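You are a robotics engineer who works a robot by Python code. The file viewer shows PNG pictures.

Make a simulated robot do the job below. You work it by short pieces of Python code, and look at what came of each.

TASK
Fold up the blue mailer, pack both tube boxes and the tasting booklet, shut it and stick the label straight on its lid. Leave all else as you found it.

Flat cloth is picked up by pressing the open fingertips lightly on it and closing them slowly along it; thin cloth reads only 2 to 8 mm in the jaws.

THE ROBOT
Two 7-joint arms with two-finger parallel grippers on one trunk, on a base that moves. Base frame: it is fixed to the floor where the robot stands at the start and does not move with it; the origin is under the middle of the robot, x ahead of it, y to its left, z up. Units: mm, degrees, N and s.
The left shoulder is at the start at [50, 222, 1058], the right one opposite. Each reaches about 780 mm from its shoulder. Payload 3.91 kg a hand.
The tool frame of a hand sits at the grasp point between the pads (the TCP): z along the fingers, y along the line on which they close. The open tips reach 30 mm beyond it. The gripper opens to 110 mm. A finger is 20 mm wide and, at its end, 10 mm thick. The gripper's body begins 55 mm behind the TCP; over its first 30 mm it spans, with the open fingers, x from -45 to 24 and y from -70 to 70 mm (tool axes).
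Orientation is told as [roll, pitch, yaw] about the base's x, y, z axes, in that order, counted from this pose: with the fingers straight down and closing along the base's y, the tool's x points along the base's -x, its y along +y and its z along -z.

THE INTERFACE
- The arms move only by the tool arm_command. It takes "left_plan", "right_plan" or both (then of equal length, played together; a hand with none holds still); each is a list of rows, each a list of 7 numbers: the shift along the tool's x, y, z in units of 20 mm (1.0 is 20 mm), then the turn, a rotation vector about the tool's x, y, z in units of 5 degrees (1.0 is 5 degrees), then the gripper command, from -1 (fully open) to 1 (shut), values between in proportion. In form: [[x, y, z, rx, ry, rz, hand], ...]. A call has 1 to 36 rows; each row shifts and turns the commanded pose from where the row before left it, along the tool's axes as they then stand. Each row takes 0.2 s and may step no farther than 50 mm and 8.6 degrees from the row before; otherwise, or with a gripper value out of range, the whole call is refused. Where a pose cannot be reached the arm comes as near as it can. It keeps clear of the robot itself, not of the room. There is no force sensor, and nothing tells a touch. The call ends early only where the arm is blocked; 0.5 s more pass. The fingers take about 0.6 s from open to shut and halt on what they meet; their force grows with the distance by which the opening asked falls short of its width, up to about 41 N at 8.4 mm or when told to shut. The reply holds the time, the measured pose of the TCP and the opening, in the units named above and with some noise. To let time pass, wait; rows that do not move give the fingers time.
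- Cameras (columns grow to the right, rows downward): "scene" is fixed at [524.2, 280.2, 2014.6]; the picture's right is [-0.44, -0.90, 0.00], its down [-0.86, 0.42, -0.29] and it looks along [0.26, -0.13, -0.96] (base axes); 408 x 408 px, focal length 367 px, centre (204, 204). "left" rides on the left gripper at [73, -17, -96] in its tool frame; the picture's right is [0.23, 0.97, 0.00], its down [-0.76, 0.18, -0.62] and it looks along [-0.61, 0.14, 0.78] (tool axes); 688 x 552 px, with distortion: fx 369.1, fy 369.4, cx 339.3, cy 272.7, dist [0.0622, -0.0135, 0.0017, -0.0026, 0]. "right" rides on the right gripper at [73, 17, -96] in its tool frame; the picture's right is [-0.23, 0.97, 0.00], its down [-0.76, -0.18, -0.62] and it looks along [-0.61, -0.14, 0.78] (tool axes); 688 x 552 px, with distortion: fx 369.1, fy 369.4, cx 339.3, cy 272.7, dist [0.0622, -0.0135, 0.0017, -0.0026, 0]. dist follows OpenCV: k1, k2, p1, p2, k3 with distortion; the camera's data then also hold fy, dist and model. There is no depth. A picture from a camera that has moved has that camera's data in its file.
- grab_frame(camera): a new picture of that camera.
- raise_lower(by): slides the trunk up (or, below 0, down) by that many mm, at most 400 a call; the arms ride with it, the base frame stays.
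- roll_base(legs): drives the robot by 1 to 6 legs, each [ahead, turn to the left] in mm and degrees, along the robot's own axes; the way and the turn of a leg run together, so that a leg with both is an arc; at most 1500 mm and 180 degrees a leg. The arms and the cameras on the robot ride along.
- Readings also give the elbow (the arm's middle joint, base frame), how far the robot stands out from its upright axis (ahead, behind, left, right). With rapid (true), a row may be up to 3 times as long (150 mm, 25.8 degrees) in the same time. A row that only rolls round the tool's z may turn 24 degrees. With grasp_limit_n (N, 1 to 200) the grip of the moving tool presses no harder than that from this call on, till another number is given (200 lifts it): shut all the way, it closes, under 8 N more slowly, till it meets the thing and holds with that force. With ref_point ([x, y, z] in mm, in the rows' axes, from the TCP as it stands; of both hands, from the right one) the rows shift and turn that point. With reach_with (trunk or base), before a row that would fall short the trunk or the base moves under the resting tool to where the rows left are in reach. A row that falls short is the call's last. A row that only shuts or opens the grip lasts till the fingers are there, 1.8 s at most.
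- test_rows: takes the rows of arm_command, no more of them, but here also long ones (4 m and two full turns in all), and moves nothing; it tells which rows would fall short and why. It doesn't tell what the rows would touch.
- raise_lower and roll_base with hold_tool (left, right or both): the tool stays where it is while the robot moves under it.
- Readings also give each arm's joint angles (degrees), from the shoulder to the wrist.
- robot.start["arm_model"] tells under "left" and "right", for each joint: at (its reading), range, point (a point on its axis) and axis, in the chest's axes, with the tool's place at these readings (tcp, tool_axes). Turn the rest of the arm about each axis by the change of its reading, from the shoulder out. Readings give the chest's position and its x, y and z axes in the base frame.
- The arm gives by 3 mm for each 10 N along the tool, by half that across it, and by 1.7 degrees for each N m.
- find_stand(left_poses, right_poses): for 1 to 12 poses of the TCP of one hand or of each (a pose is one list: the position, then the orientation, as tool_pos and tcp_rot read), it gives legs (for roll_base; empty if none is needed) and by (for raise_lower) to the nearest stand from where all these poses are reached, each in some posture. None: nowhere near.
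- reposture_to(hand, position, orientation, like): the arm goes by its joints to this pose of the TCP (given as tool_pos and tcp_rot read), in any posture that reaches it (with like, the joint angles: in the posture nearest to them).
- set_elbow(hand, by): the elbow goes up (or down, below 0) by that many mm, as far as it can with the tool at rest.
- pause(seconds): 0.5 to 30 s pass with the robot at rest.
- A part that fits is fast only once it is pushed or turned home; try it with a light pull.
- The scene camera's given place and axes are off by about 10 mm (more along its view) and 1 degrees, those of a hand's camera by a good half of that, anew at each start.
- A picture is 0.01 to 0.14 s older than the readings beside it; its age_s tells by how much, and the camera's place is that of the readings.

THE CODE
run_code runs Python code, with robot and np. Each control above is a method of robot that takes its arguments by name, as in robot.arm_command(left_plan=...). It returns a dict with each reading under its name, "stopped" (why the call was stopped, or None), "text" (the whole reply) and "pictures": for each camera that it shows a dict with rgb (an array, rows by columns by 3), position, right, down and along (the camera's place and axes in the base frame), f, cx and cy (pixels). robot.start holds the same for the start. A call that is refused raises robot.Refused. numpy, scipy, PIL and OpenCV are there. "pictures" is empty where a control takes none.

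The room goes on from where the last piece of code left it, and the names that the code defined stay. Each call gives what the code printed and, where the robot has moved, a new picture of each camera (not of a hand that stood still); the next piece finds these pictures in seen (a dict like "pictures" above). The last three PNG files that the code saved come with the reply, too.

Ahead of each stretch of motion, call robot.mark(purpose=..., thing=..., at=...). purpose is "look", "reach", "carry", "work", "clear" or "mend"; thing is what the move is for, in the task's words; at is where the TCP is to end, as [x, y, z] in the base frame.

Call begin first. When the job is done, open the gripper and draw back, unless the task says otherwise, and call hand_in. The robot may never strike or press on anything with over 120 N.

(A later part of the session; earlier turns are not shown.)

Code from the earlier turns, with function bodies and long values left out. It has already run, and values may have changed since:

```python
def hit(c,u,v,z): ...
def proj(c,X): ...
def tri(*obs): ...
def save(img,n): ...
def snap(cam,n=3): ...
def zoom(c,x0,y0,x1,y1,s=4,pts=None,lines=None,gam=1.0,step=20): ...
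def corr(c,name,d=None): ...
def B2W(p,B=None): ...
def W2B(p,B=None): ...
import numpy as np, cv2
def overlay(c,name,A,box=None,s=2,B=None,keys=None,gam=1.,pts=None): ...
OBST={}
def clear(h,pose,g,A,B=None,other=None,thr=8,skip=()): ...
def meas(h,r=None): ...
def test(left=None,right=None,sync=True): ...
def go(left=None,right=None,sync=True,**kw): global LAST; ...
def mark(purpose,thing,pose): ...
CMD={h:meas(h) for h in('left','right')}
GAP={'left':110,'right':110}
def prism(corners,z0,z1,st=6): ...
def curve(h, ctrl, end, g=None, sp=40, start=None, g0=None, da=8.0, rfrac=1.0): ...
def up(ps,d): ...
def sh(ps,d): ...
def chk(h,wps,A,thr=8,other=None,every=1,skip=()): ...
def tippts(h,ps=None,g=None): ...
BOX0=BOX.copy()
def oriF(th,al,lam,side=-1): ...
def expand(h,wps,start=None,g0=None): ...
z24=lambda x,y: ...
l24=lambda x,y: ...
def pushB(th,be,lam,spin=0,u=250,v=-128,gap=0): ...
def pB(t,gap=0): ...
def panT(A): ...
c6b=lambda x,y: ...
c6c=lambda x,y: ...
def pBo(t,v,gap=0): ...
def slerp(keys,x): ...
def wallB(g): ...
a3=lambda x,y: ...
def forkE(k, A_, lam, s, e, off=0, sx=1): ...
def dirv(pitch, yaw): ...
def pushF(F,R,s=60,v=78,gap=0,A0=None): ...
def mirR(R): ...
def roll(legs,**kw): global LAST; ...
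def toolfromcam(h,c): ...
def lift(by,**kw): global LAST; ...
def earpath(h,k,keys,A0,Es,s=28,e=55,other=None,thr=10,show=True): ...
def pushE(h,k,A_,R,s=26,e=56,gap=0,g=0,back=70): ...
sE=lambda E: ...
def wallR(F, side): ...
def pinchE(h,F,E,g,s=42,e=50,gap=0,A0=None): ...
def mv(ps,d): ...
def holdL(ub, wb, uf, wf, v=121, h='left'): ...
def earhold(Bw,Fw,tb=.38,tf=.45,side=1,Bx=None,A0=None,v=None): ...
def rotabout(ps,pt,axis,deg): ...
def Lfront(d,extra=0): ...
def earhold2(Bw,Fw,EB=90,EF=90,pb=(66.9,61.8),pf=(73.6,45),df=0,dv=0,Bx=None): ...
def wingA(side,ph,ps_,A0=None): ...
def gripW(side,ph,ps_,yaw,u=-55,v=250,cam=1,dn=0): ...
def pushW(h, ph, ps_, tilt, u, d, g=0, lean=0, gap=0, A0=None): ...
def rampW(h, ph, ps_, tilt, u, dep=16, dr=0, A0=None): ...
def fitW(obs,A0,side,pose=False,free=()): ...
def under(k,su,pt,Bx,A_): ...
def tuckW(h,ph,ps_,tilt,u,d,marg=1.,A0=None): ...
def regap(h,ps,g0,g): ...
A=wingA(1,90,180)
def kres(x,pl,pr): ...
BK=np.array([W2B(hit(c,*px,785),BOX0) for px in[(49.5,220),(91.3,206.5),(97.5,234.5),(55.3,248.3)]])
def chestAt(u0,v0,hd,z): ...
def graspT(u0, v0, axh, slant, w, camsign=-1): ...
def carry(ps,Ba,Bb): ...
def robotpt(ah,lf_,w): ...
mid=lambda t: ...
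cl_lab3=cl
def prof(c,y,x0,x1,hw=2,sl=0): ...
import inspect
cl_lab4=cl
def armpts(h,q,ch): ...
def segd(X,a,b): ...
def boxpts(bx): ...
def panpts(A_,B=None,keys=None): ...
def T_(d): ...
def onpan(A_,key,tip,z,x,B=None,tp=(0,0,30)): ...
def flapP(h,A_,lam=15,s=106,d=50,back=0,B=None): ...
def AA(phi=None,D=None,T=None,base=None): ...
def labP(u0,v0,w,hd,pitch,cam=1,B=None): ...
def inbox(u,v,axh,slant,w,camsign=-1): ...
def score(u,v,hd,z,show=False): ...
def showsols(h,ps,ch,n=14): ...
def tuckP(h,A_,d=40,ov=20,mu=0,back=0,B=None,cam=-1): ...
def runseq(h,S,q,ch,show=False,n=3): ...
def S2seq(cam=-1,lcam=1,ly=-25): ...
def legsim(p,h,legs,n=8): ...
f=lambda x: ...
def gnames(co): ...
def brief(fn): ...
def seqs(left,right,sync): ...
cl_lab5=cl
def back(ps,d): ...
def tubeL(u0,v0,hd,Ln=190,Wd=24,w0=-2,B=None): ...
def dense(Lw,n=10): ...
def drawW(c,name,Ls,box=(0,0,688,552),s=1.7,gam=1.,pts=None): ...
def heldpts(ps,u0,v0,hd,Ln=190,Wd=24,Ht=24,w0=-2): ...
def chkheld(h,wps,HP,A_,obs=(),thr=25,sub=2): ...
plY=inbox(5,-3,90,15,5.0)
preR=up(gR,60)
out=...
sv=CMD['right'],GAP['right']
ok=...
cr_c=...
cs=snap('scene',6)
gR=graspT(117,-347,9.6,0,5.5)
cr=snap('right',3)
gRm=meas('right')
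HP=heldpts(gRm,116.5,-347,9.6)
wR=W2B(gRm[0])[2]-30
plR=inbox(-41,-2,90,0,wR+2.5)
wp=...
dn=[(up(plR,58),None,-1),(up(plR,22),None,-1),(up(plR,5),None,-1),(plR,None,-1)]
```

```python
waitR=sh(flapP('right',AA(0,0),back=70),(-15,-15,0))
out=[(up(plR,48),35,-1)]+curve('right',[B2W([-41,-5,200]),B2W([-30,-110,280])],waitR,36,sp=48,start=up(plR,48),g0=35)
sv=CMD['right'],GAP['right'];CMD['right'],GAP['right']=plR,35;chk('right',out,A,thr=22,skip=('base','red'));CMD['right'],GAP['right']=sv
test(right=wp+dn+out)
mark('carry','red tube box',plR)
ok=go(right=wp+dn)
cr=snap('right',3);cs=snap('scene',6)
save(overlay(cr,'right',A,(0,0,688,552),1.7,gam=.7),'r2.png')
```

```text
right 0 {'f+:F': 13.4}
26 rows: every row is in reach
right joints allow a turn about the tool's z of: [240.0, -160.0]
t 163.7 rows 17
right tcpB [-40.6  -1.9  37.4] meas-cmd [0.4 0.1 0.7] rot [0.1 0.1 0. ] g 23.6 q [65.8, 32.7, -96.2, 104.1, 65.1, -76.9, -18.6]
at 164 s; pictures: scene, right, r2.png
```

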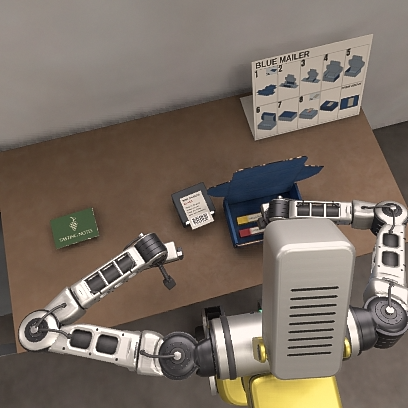

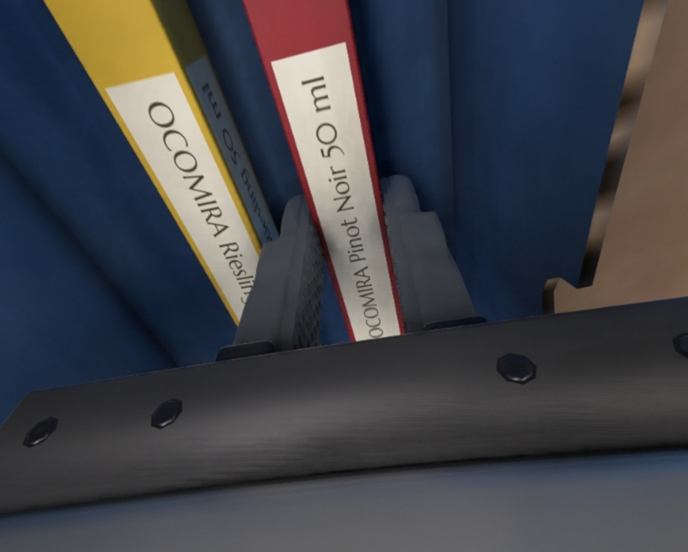

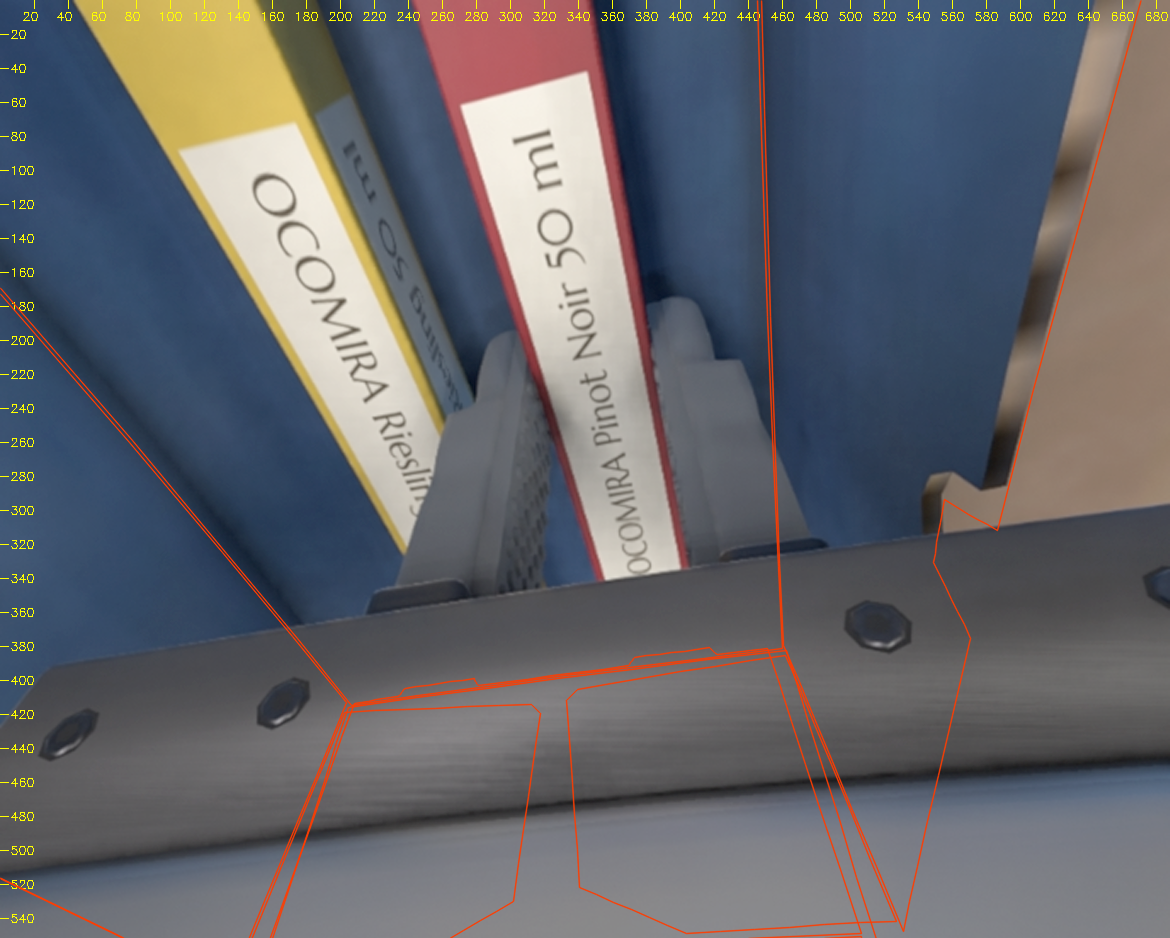

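```python
mark('clear','red tube box',waitR)
go(right=[(None,35,-1)]+out)
OBST['red']=B2W(boxpts([((-53,-96,0),(-29,94,24))]))
cr=snap('right',4);cr_d=cr;cs=snap('scene',8)
gB=graspT(264.5,752,92.5,8,0,1);preB=up(gB,55)
wp=curve('left',[B2W([170,640,190],BOX0)],preB,110,sp=48,rfrac=.95)
chk('left',wp,A,thr=25);test(left=wp+[(gB,110,-2)])
save(overlay(cr,'right',A,(0,0,688,552),1.7,gam=.7),'r2.png');save(overlay(cs,'scene',A,(190,130,350,270),6),'s.png')
```

```text
right joints allow a turn about the tool's z of: [240.0, -100.0]
t 166.5 rows 10
right tcpB [  71.8 -206.2  280.7] meas-cmd [ 0.3 -0.8 -1.6] rot [0.4 0.3 0.2] g 35.4 q [86.1, 53.2, -73.1, 79.5, 99.6, -97.5, -66.1]
14 rows: every row is in reach
at 167 s; pictures: scene, right, r2.png, s.png
```

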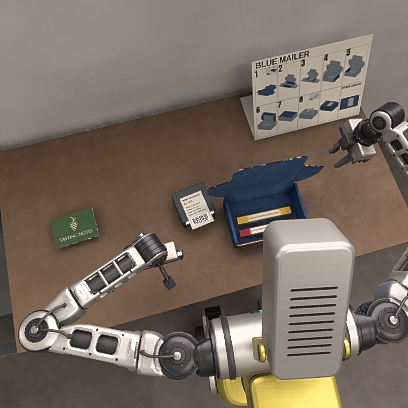

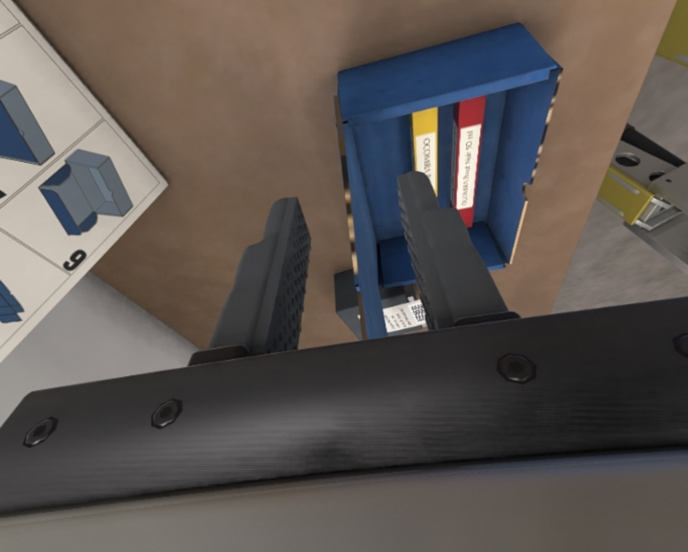

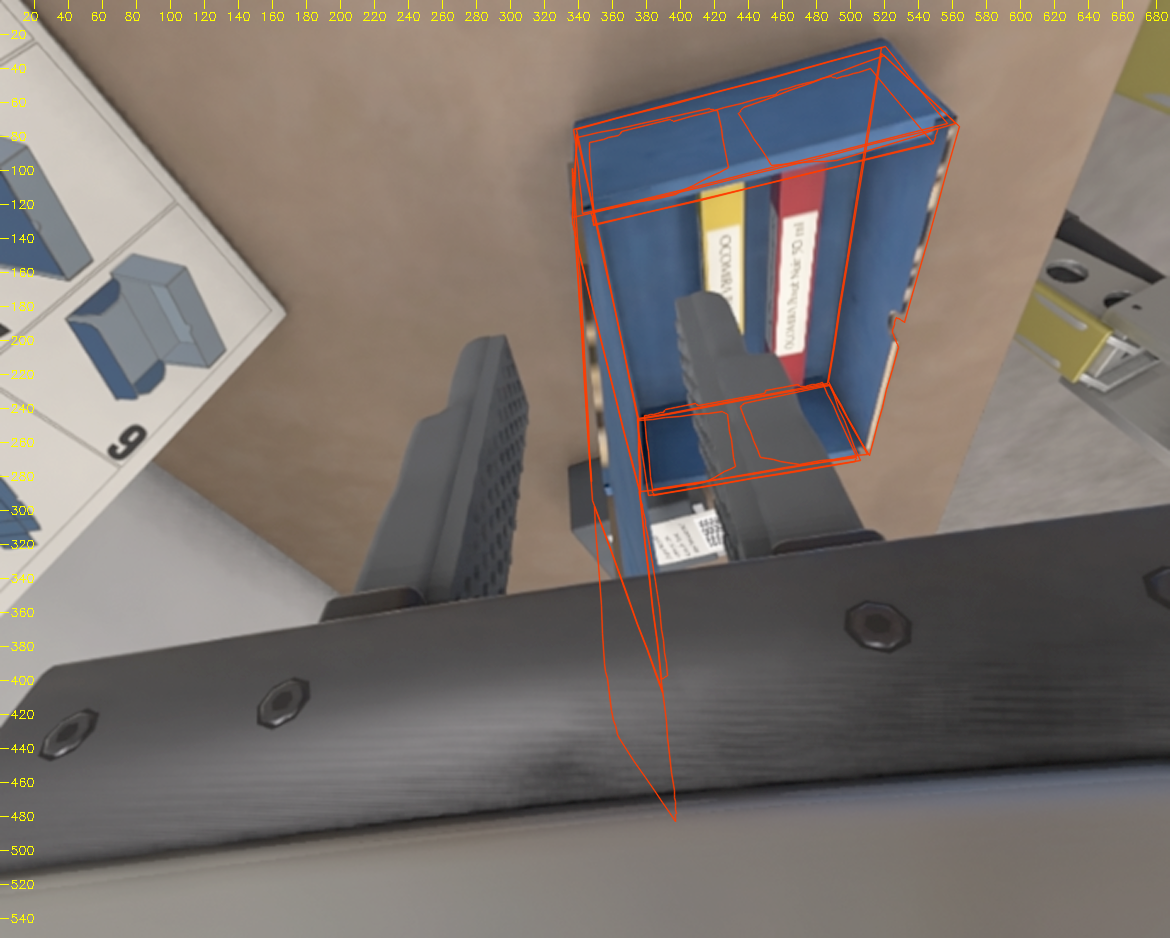

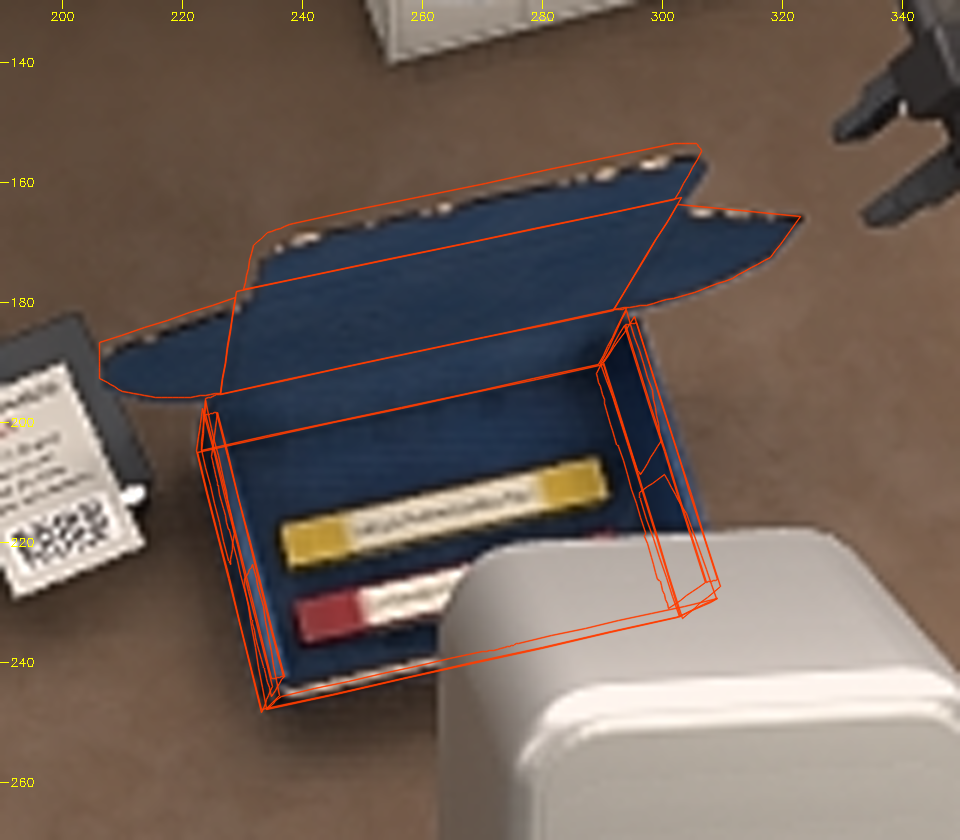

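```python
mark('reach','tasting booklet',gB)
go(left=wp)
cl=snap('left',6);cl_b1=cl;cs=snap('scene',6)
BKw=B2W(np.c_[np.array(BK)[:,:2],np.full(4,2.)],BOX0) if np.array(BK).shape==(4,2) or True else None
print(np.array(BK))
save(drawW(cl,'left',[np.vstack([BKw,BKw[:1]])],pts=tippts('left'),s=2),'l.png')
```

```text
left joints allow a turn about the tool's z of: [80.0, -260.0]
t 169.4 rows 12
left tcpB [111.6 645.9  84.8] meas-cmd [-1.4 -0.8  0.1] rot [ 0.1  0.1 -0.1] g 109.9 q [74.9, 57.5, -94.7, 47.9, 87.3, -71.7, -88.1]
[[312.53584128 829.00708969   3.        ]
 [321.79279853 678.83727123   3.        ]
 [216.12220345 676.70331583   3.        ]
 [207.55290865 825.01601483   3.        ]]
at 169 s; pictures: scene, left, l.png
```

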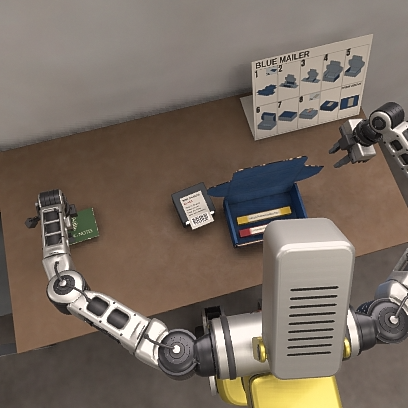

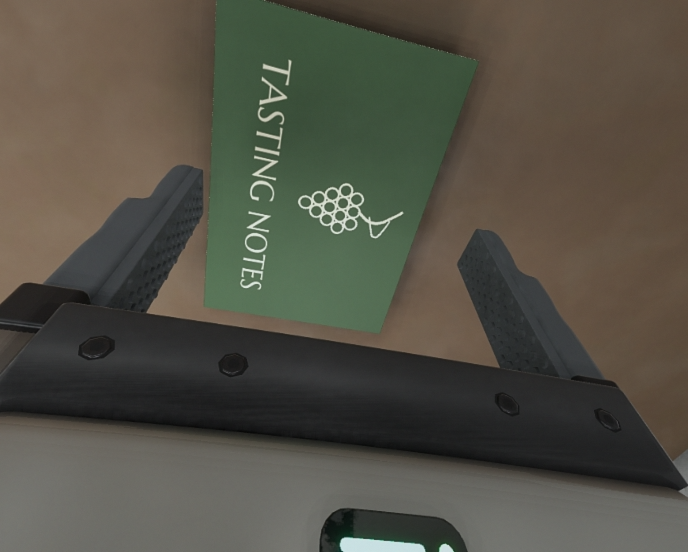

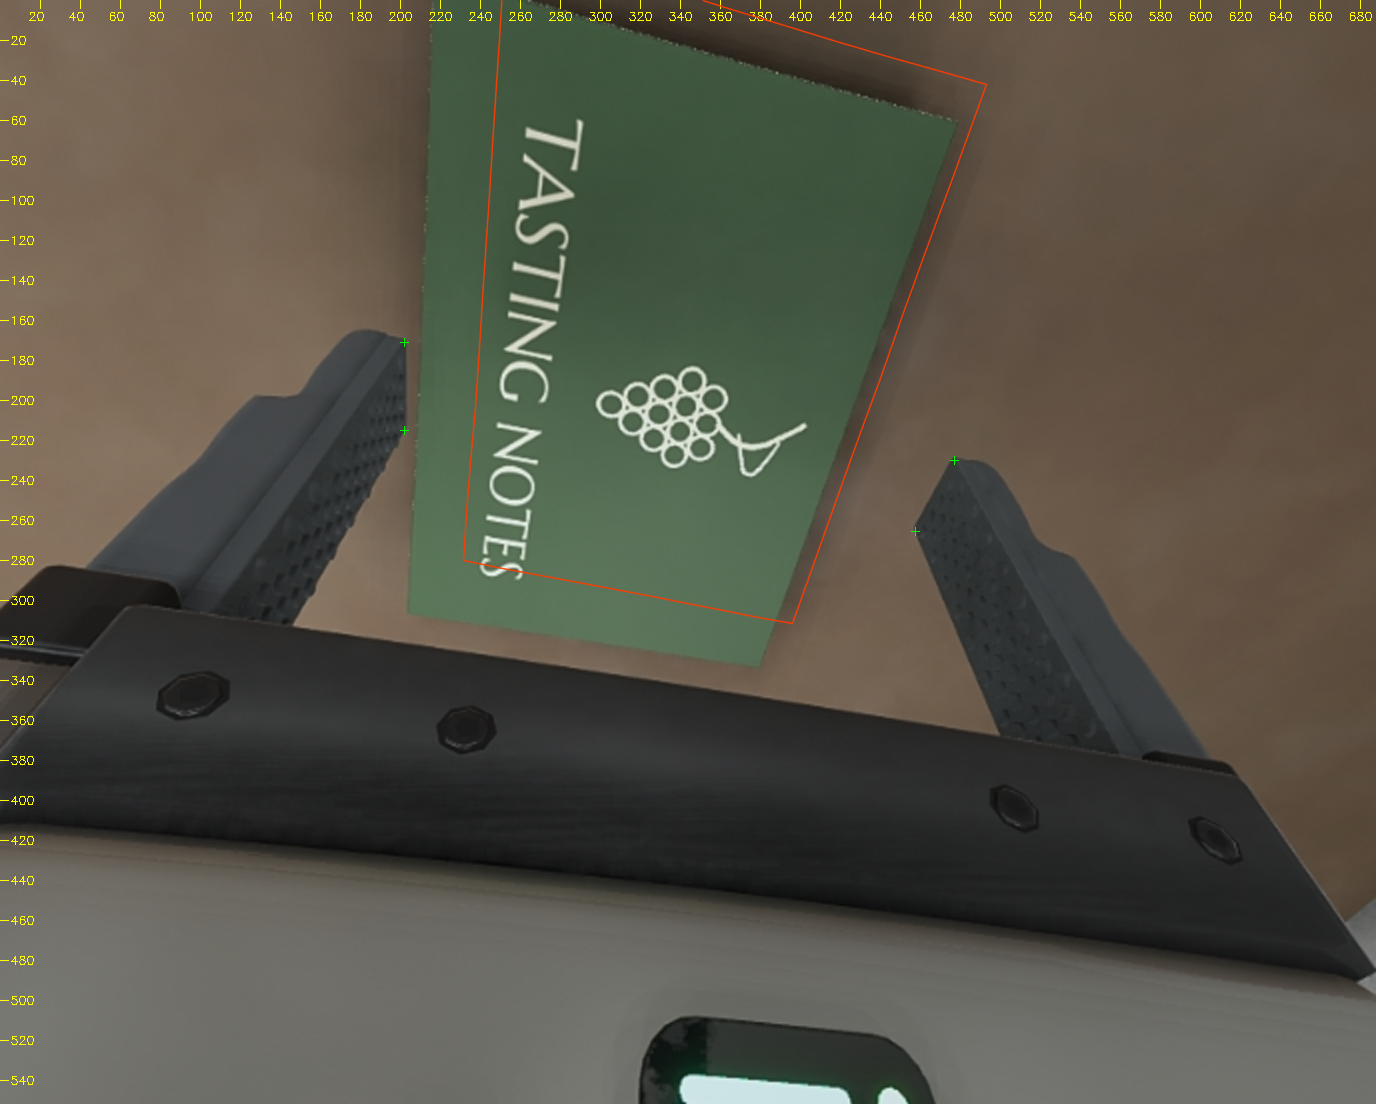

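```python
a_=zoom(cl_lab4,580,205,688,313,7,step=10);b_=zoom(cl_lab5,440,300,628,390,6,step=10)
Z_=np.zeros((1300,1130,3),np.uint8);Z_[:756,:756]=a_;Z_[760:760+b_.shape[0],:b_.shape[1]]=b_;save(Z_,'a.png')
cc=corr(cl_b1,'left')
for w_ in(0,4,8,12,16):
    Q=np.array([W2B(hit(cc,x_,y_,782+w_),BOX0) for x_,y_ in((204,306.5),(380,333),(478,60.5),(216,0))])
    e1=Q[1]-Q[0];e2=Q[2]-Q[1];e3=Q[3]-Q[0]
    print(w_,Q[:3,:2].round(1).tolist(),np.linalg.norm(e1).round(1),np.linalg.norm(e2).round(1),np.degrees(np.arctan2([e1[1],e2[1],e3[1]],[e1[0],e2[0],e3[0]])).round(1))
```

```text
0 [[202.1, 651.3], [318.4, 657.7], [310.1, 821.2]] 116.5 163.7 [ 3.1 92.9 92.8]
4 [[202.9, 654.5], [316.8, 660.7], [308.8, 820.9]] 114.1 160.3 [ 3.1 92.9 92.8]
8 [[203.7, 657.7], [315.3, 663.8], [307.4, 820.6]] 111.7 157.0 [ 3.1 92.9 92.8]
12 [[204.5, 660.9], [313.7, 666.9], [306.0, 820.3]] 109.3 153.6 [ 3.1 92.9 92.8]
16 [[205.4, 664.1], [312.1, 669.9], [304.6, 820.0]] 106.9 150.3 [ 3.1 92.9 92.8]
at 169 s; pictures: a.png
```

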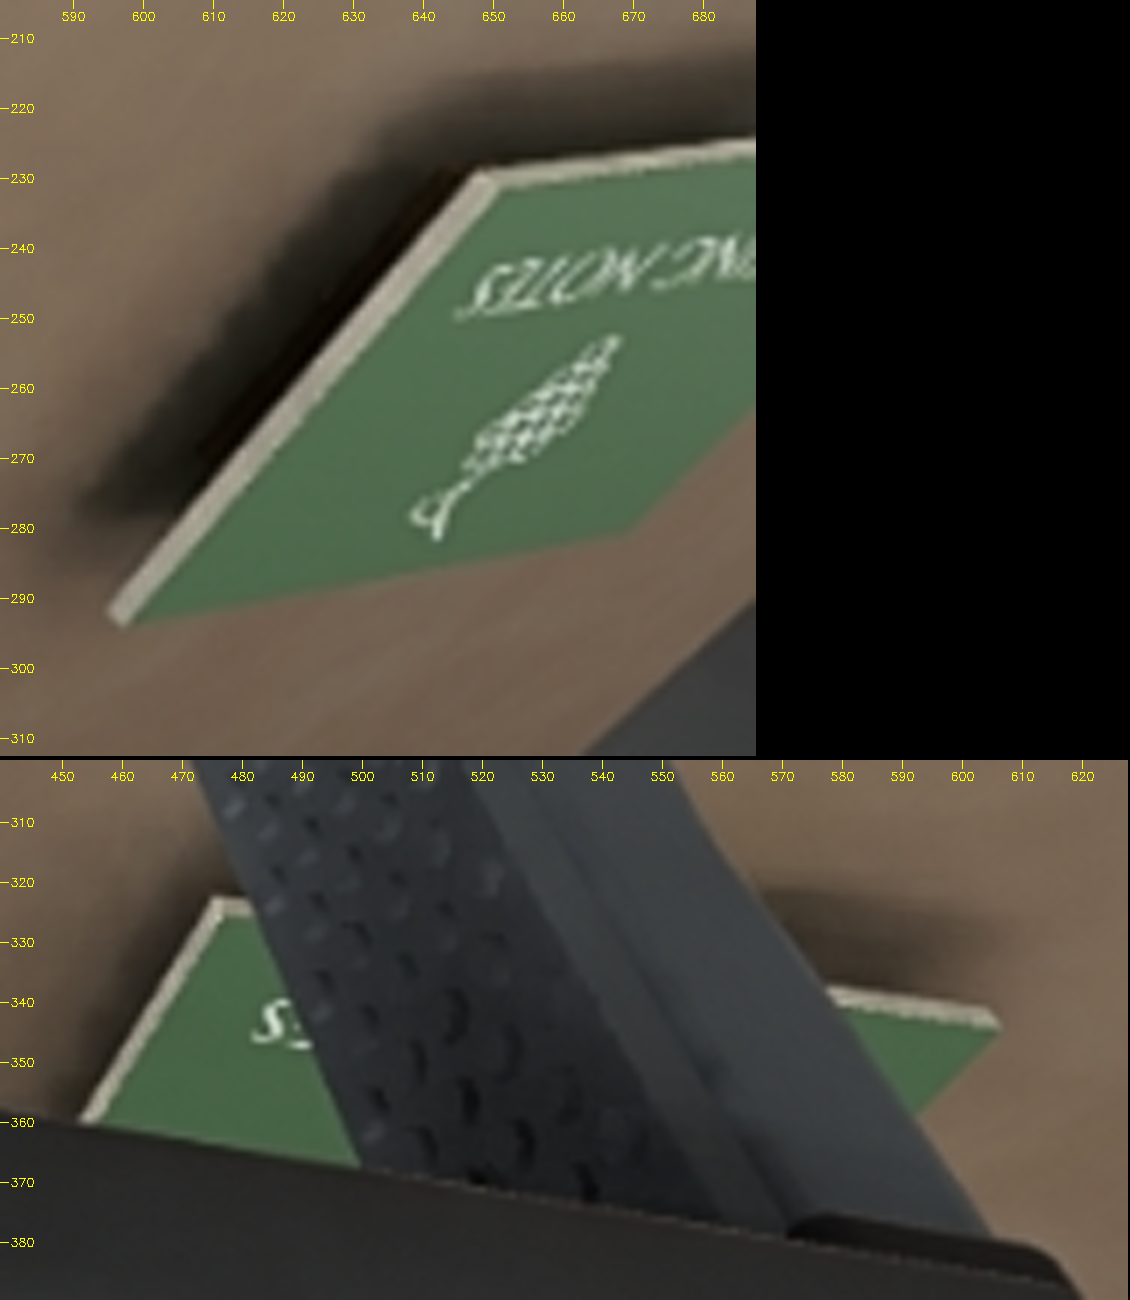

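```python
c4,c5=corr(cl_lab4,'left'),corr(cl_lab5,'left')
for nm,ob in dict(nr=[(c4,651,231.5),(c5,476.7,325),(cc,204,306.5)],fr=[(c4,597,294),(cc,380,333)],fl=[(c4,670,280.5),(cc,478,60.5)]).items():
    X_,e_=tri(*ob);print(nm,W2B(X_,BOX0).round(1),np.round(e_,1))
ims=[]
for nm in [k for k,v in globals().items() if isinstance(v,dict) and 'rgb' in v and v['rgb'].shape[1]==688]:
    c_=globals()[nm];p_=proj(c_,B2W([258,745,10],BOX0))[0]
    if 20<p_[0]<700 and 20<p_[1]<360: print(nm,W2B(c_['position'],BOX0).round(),p_.round())
save(np.hstack([zoom(cl_lab4,580,200,688,313,7,step=10,gam=.45),zoom(cl_lab3,580,200,688,313,7,step=10,gam=.45)]),'a.png')
```

```text
nr [207.6 665.7  18.2] [1.9 0.9 1.8]
fr [312.6 669.8  16.3] [0.6 0.6]
fl [305.7 819.8  15.6] [1. 1.]
R8 [   0. -267.  111.] [308.  80.]
R9 [  60. -255.  135.] [301.  86.]
R13 [ 116. -249.  118.] [236.  62.]
cl [244. 805. 190.] [323. 196.]
cl_lab3 [ 45. 163. 187.] [656. 248.]
cl_lab4 [ 34. 158. 230.] [660. 256.]
cc [243. 807. 195.] [326. 197.]
cl_b1 [244. 805. 190.] [323. 196.]
c4 [ 31. 155. 235.] [658. 256.]
c5 [-38. 458. 292.] [517. 360.]
at 169 s; pictures: a.png
```

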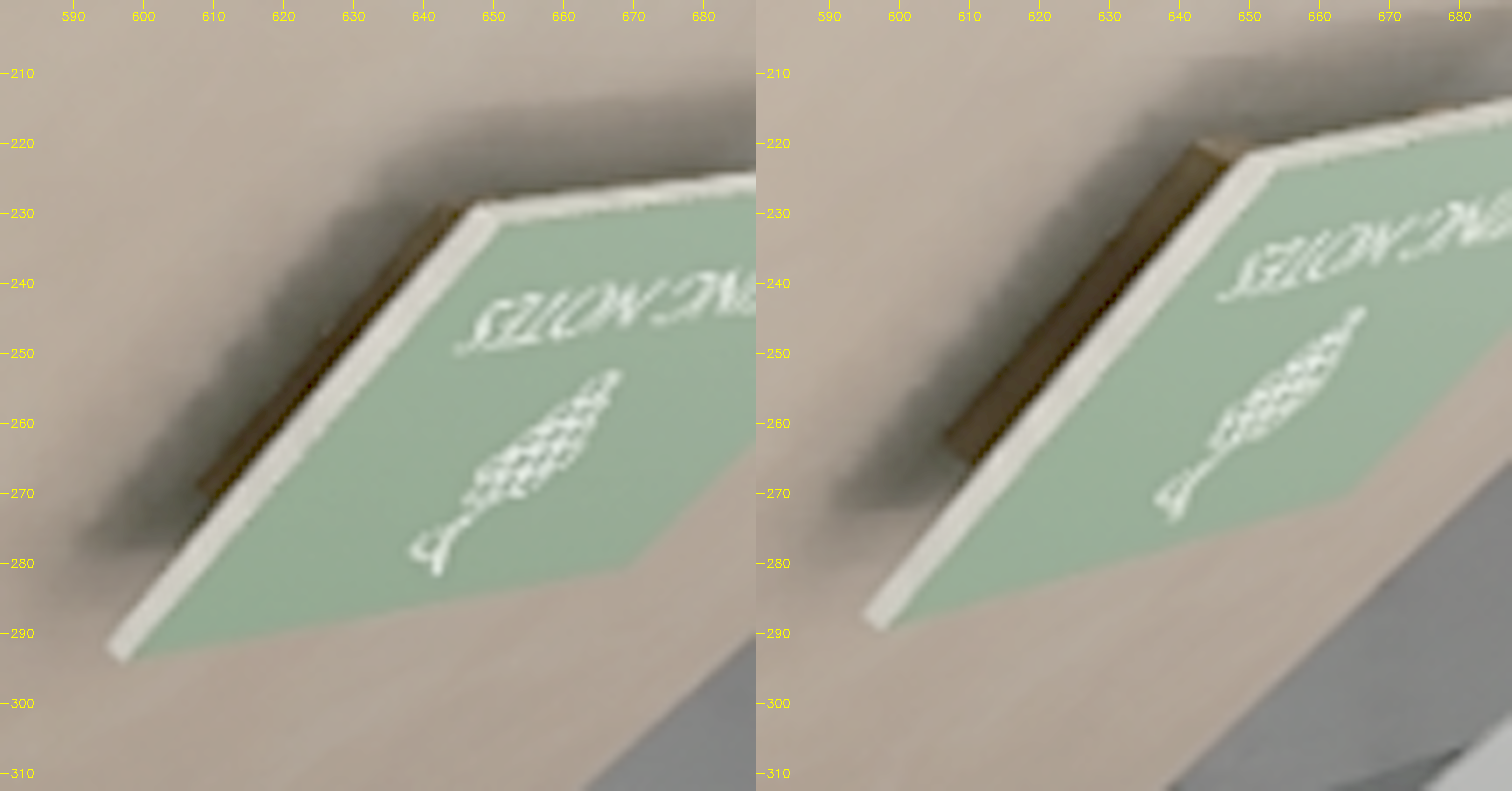

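```python
bk=(255.0,742.8,92.9)
gB=graspT(*bk,8,9,1);preB=up(gB,17)
go(left=[(up(gB,34),110,-1),(preB,110,-1)])
cl=snap('left',6);cl_b2=cl
def rect(u0,v0,hd,Ln,Wd,w,B=None):
    B=BOX0 if B is None else B
    a=np.array([np.cos(np.radians(hd)),np.sin(np.radians(hd)),0]);n_=np.array([-a[1],a[0],0])
    return [B2W(np.array([u0,v0,w])+a*i*Ln/2+n_*j*Wd/2,B) for i,j in((-1,-1),(-1,1),(1,1),(1,-1),(-1,-1))]
save(drawW(cl,'left',[rect(*bk,148.5,105.5,18)],pts=tippts('left'),s=2),'l.png')
```

```text
left joints allow a turn about the tool's z of: [80.0, -250.0]
t 170.2 rows 2
left tcpB [103.5 637.4  56.6] meas-cmd [-0.5  0.5  0.9] rot [ 0.2 -0.1  0. ] g 109.9 q [71.3, 57.5, -94.7, 49.9, 86.9, -68.3, -85.0]
at 170 s; pictures: scene, left, l.png
```

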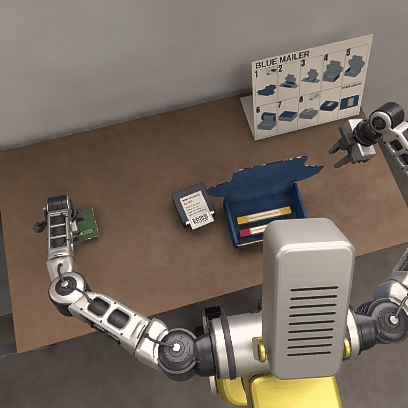

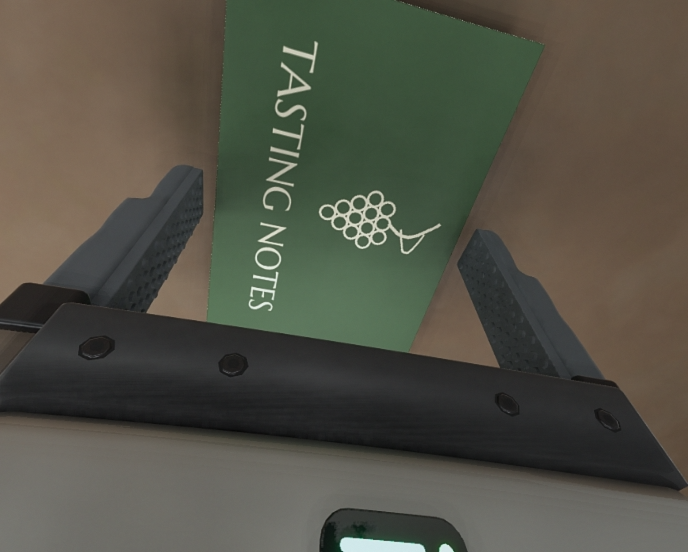

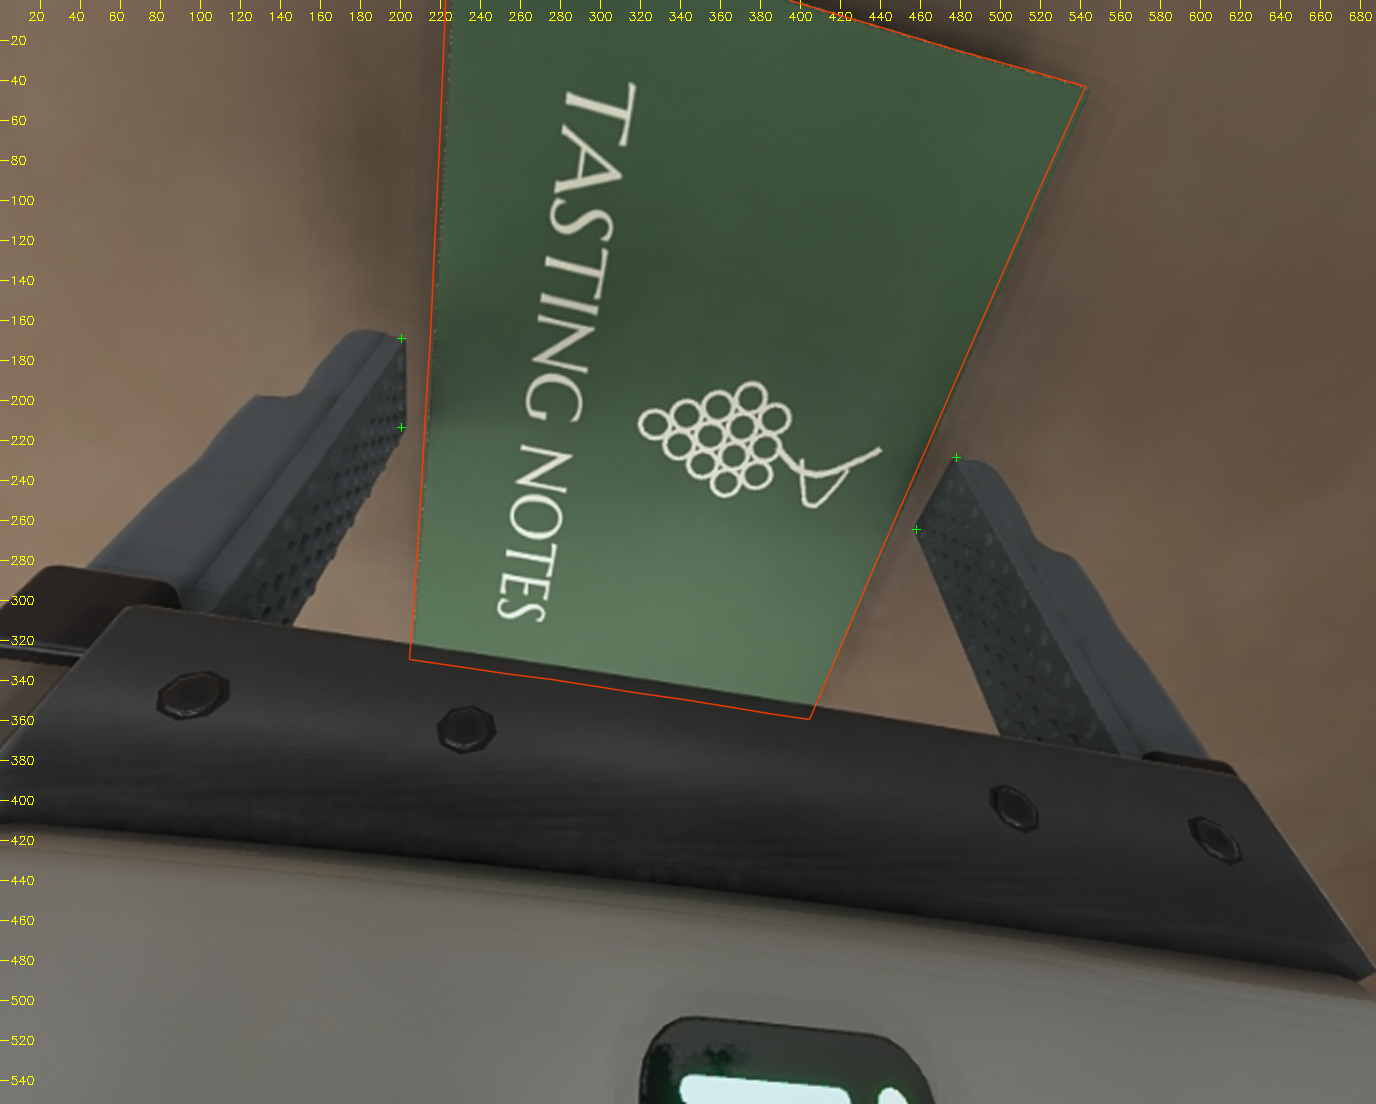

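```python
bk=(255.9,742.8,92.9)
gB=graspT(*bk,8,8.5,1)
go(left=[(up(gB,9),110,-1),(gB,110,-1)])
cl=snap('left',4)
save(drawW(cl,'left',[rect(255.7,742.8,92.9,148.5,105.5,18)],pts=tippts('left'),s=2),'l.png')
```

```text
left joints allow a turn about the tool's z of: [80.0, -250.0]
t 171.6 rows 2
left tcpB [102.8 637.4  39.4] meas-cmd [-2.1  0.4  1.2] rot [ 0.1 -0.1  0.1] g 109.9 q [70.2, 55.5, -97.2, 46.8, 89.3, -65.4, -86.1]
at 172 s; pictures: scene, left, l.png
```

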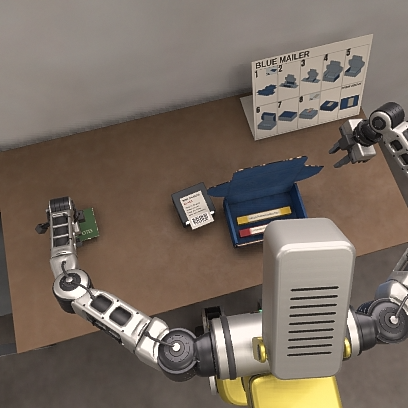

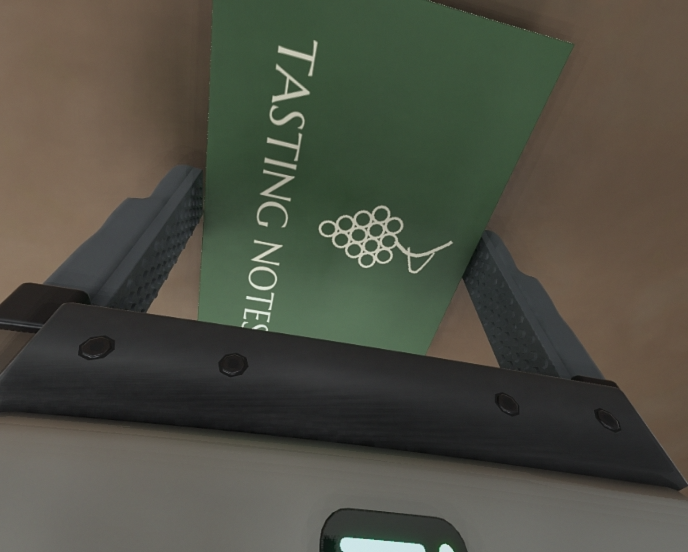

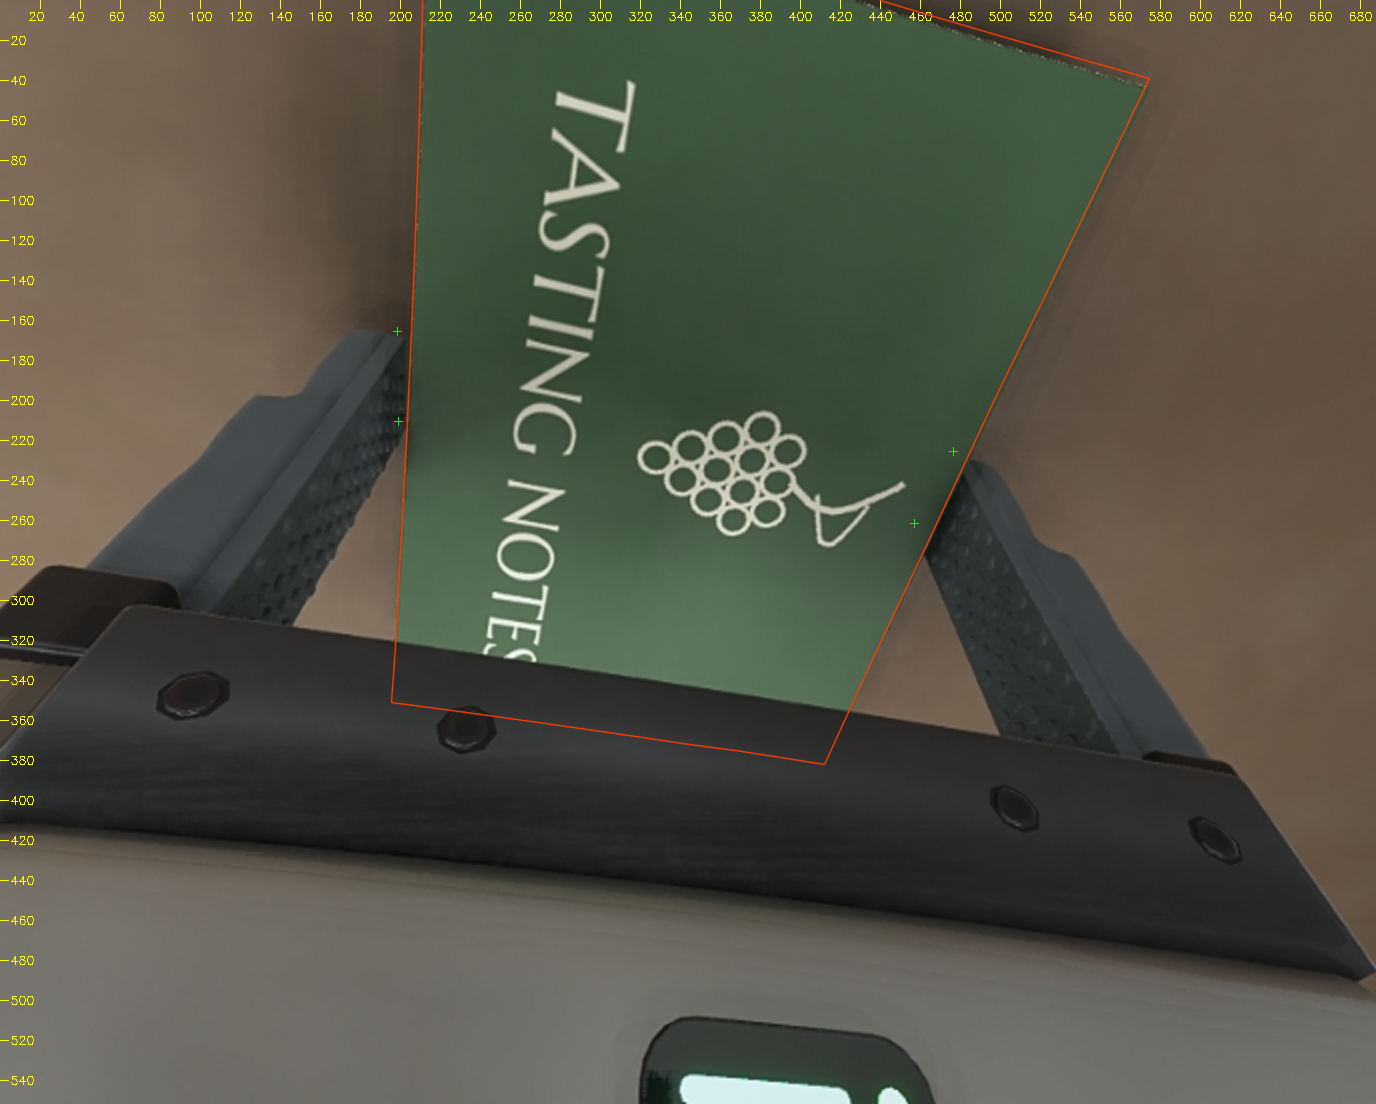

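```python
go(left=[(None,0,-1)],grasp_limit_n=10)
cl=snap('left',4);cl_b3=cl
gBm=meas('left');wB=W2B(gBm[0]+30*gBm[1][:,2])[2];print('tip w',wB)
HP=heldpts(gBm,254.6,742.8,92.9,148.5,105.5,5,13)
OBST['disp']=prism([(158,376),(259,388),(272,272),(171,260)],-2,73) if False else OBST['disp']
print([(k,W2B(v,BOX0).min(0).round(),W2B(v,BOX0).max(0).round()) for k,v in OBST.items()])
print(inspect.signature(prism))
```

```text
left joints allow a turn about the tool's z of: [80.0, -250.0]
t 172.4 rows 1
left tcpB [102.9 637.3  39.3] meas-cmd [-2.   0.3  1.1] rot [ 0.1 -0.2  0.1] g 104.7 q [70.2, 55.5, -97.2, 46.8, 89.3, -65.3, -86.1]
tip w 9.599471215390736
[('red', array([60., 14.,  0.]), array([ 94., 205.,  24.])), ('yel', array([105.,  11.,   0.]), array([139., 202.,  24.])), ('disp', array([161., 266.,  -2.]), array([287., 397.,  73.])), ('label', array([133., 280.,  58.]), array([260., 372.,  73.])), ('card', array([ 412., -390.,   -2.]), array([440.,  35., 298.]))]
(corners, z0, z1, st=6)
at 172 s; pictures: scene, left
```

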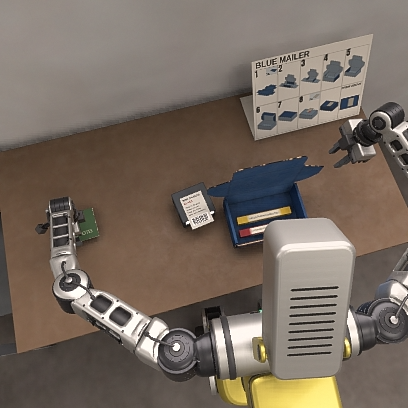

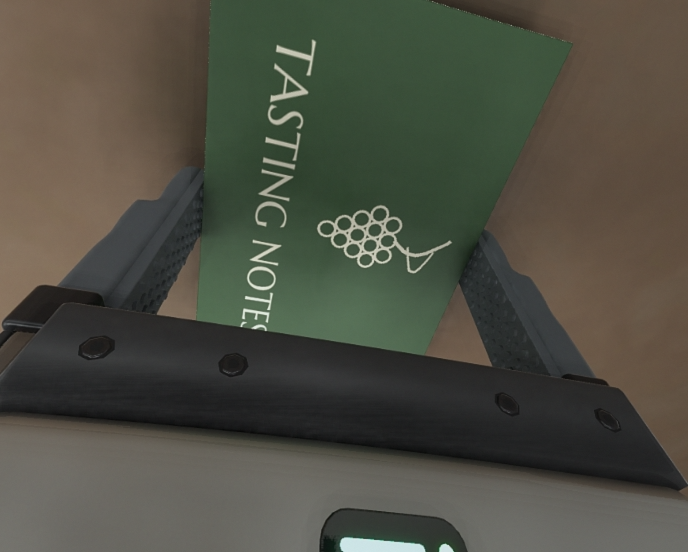

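```python
def chkg(h,wps,g,A_,thr=8,skip=(),other=None):
    for i,(ps,_) in enumerate(expand(h,wps)):
        c_=clear(h,ps,g,A_,thr=thr,skip=skip,other=other)
        if c_: print(' ',h,i,c_)
plB=inbox(-6,8,90,8,21,1);abvB=up(plB,88)
wp=[(up(gB,10),None,-1),(up(gB,40),None,-1)]+curve('left',[B2W([90,620,150]),B2W([-60,380,170]),B2W([-15,90,155])],abvB,sp=42,start=up(gB,40))
dn=[(up(plB,50),None,-1),(up(plB,18),None,-1),(up(plB,4),None,-1),(plB,None,-1)]
chkg('left',wp+dn,105,A,thr=16);chkheld('left',wp+dn,HP,A,obs=('disp','label'),thr=24);test(left=wp+dn)
```

```text
left 20 {'f-:F': 11.7, 'f-:red': 14.7}
  left 21 {'f-:F': 10.6, 'f-:red': 5.5}
  left 22 {'f-:F': 10.3, 'f-:red': 5.5}
  held 21 [-6.  4. 55.] {'F': 24}
  held 22 [-6.  4. 51.] {'F': 23}
23 rows: every row is in reach
at 172 s; pictures: scene
```

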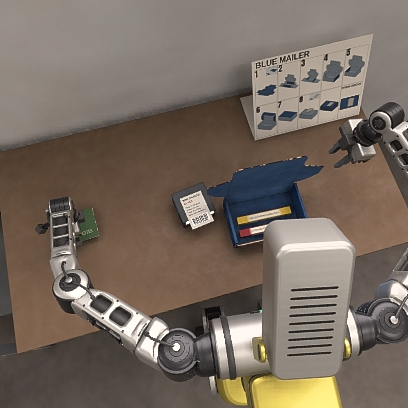

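```python
mark('carry','tasting booklet',plB)
go(left=wp)
cl=snap('left',4);cl_c=cl;cr=snap('right',4);cs=snap('scene',6)
save(overlay(cl,'left',A,(0,0,688,552),1.7,gam=.7),'l.png');save(overlay(cr,'right',A,(280,0,600,360),3,gam=.7),'r.png')
```

```text
left joints allow a turn about the tool's z of: [160.0, -180.0]
t 176.8 rows 19
left tcpB [ -6.3   4.2 138.7] meas-cmd [-0.3  0.4 -0. ] rot [ 0.1 -0.2  0. ] g 104.7 q [80.1, -8.4, -94.2, 70.0, 80.6, -92.2, -6.7]
at 177 s; pictures: scene, left, l.png, r.png
```

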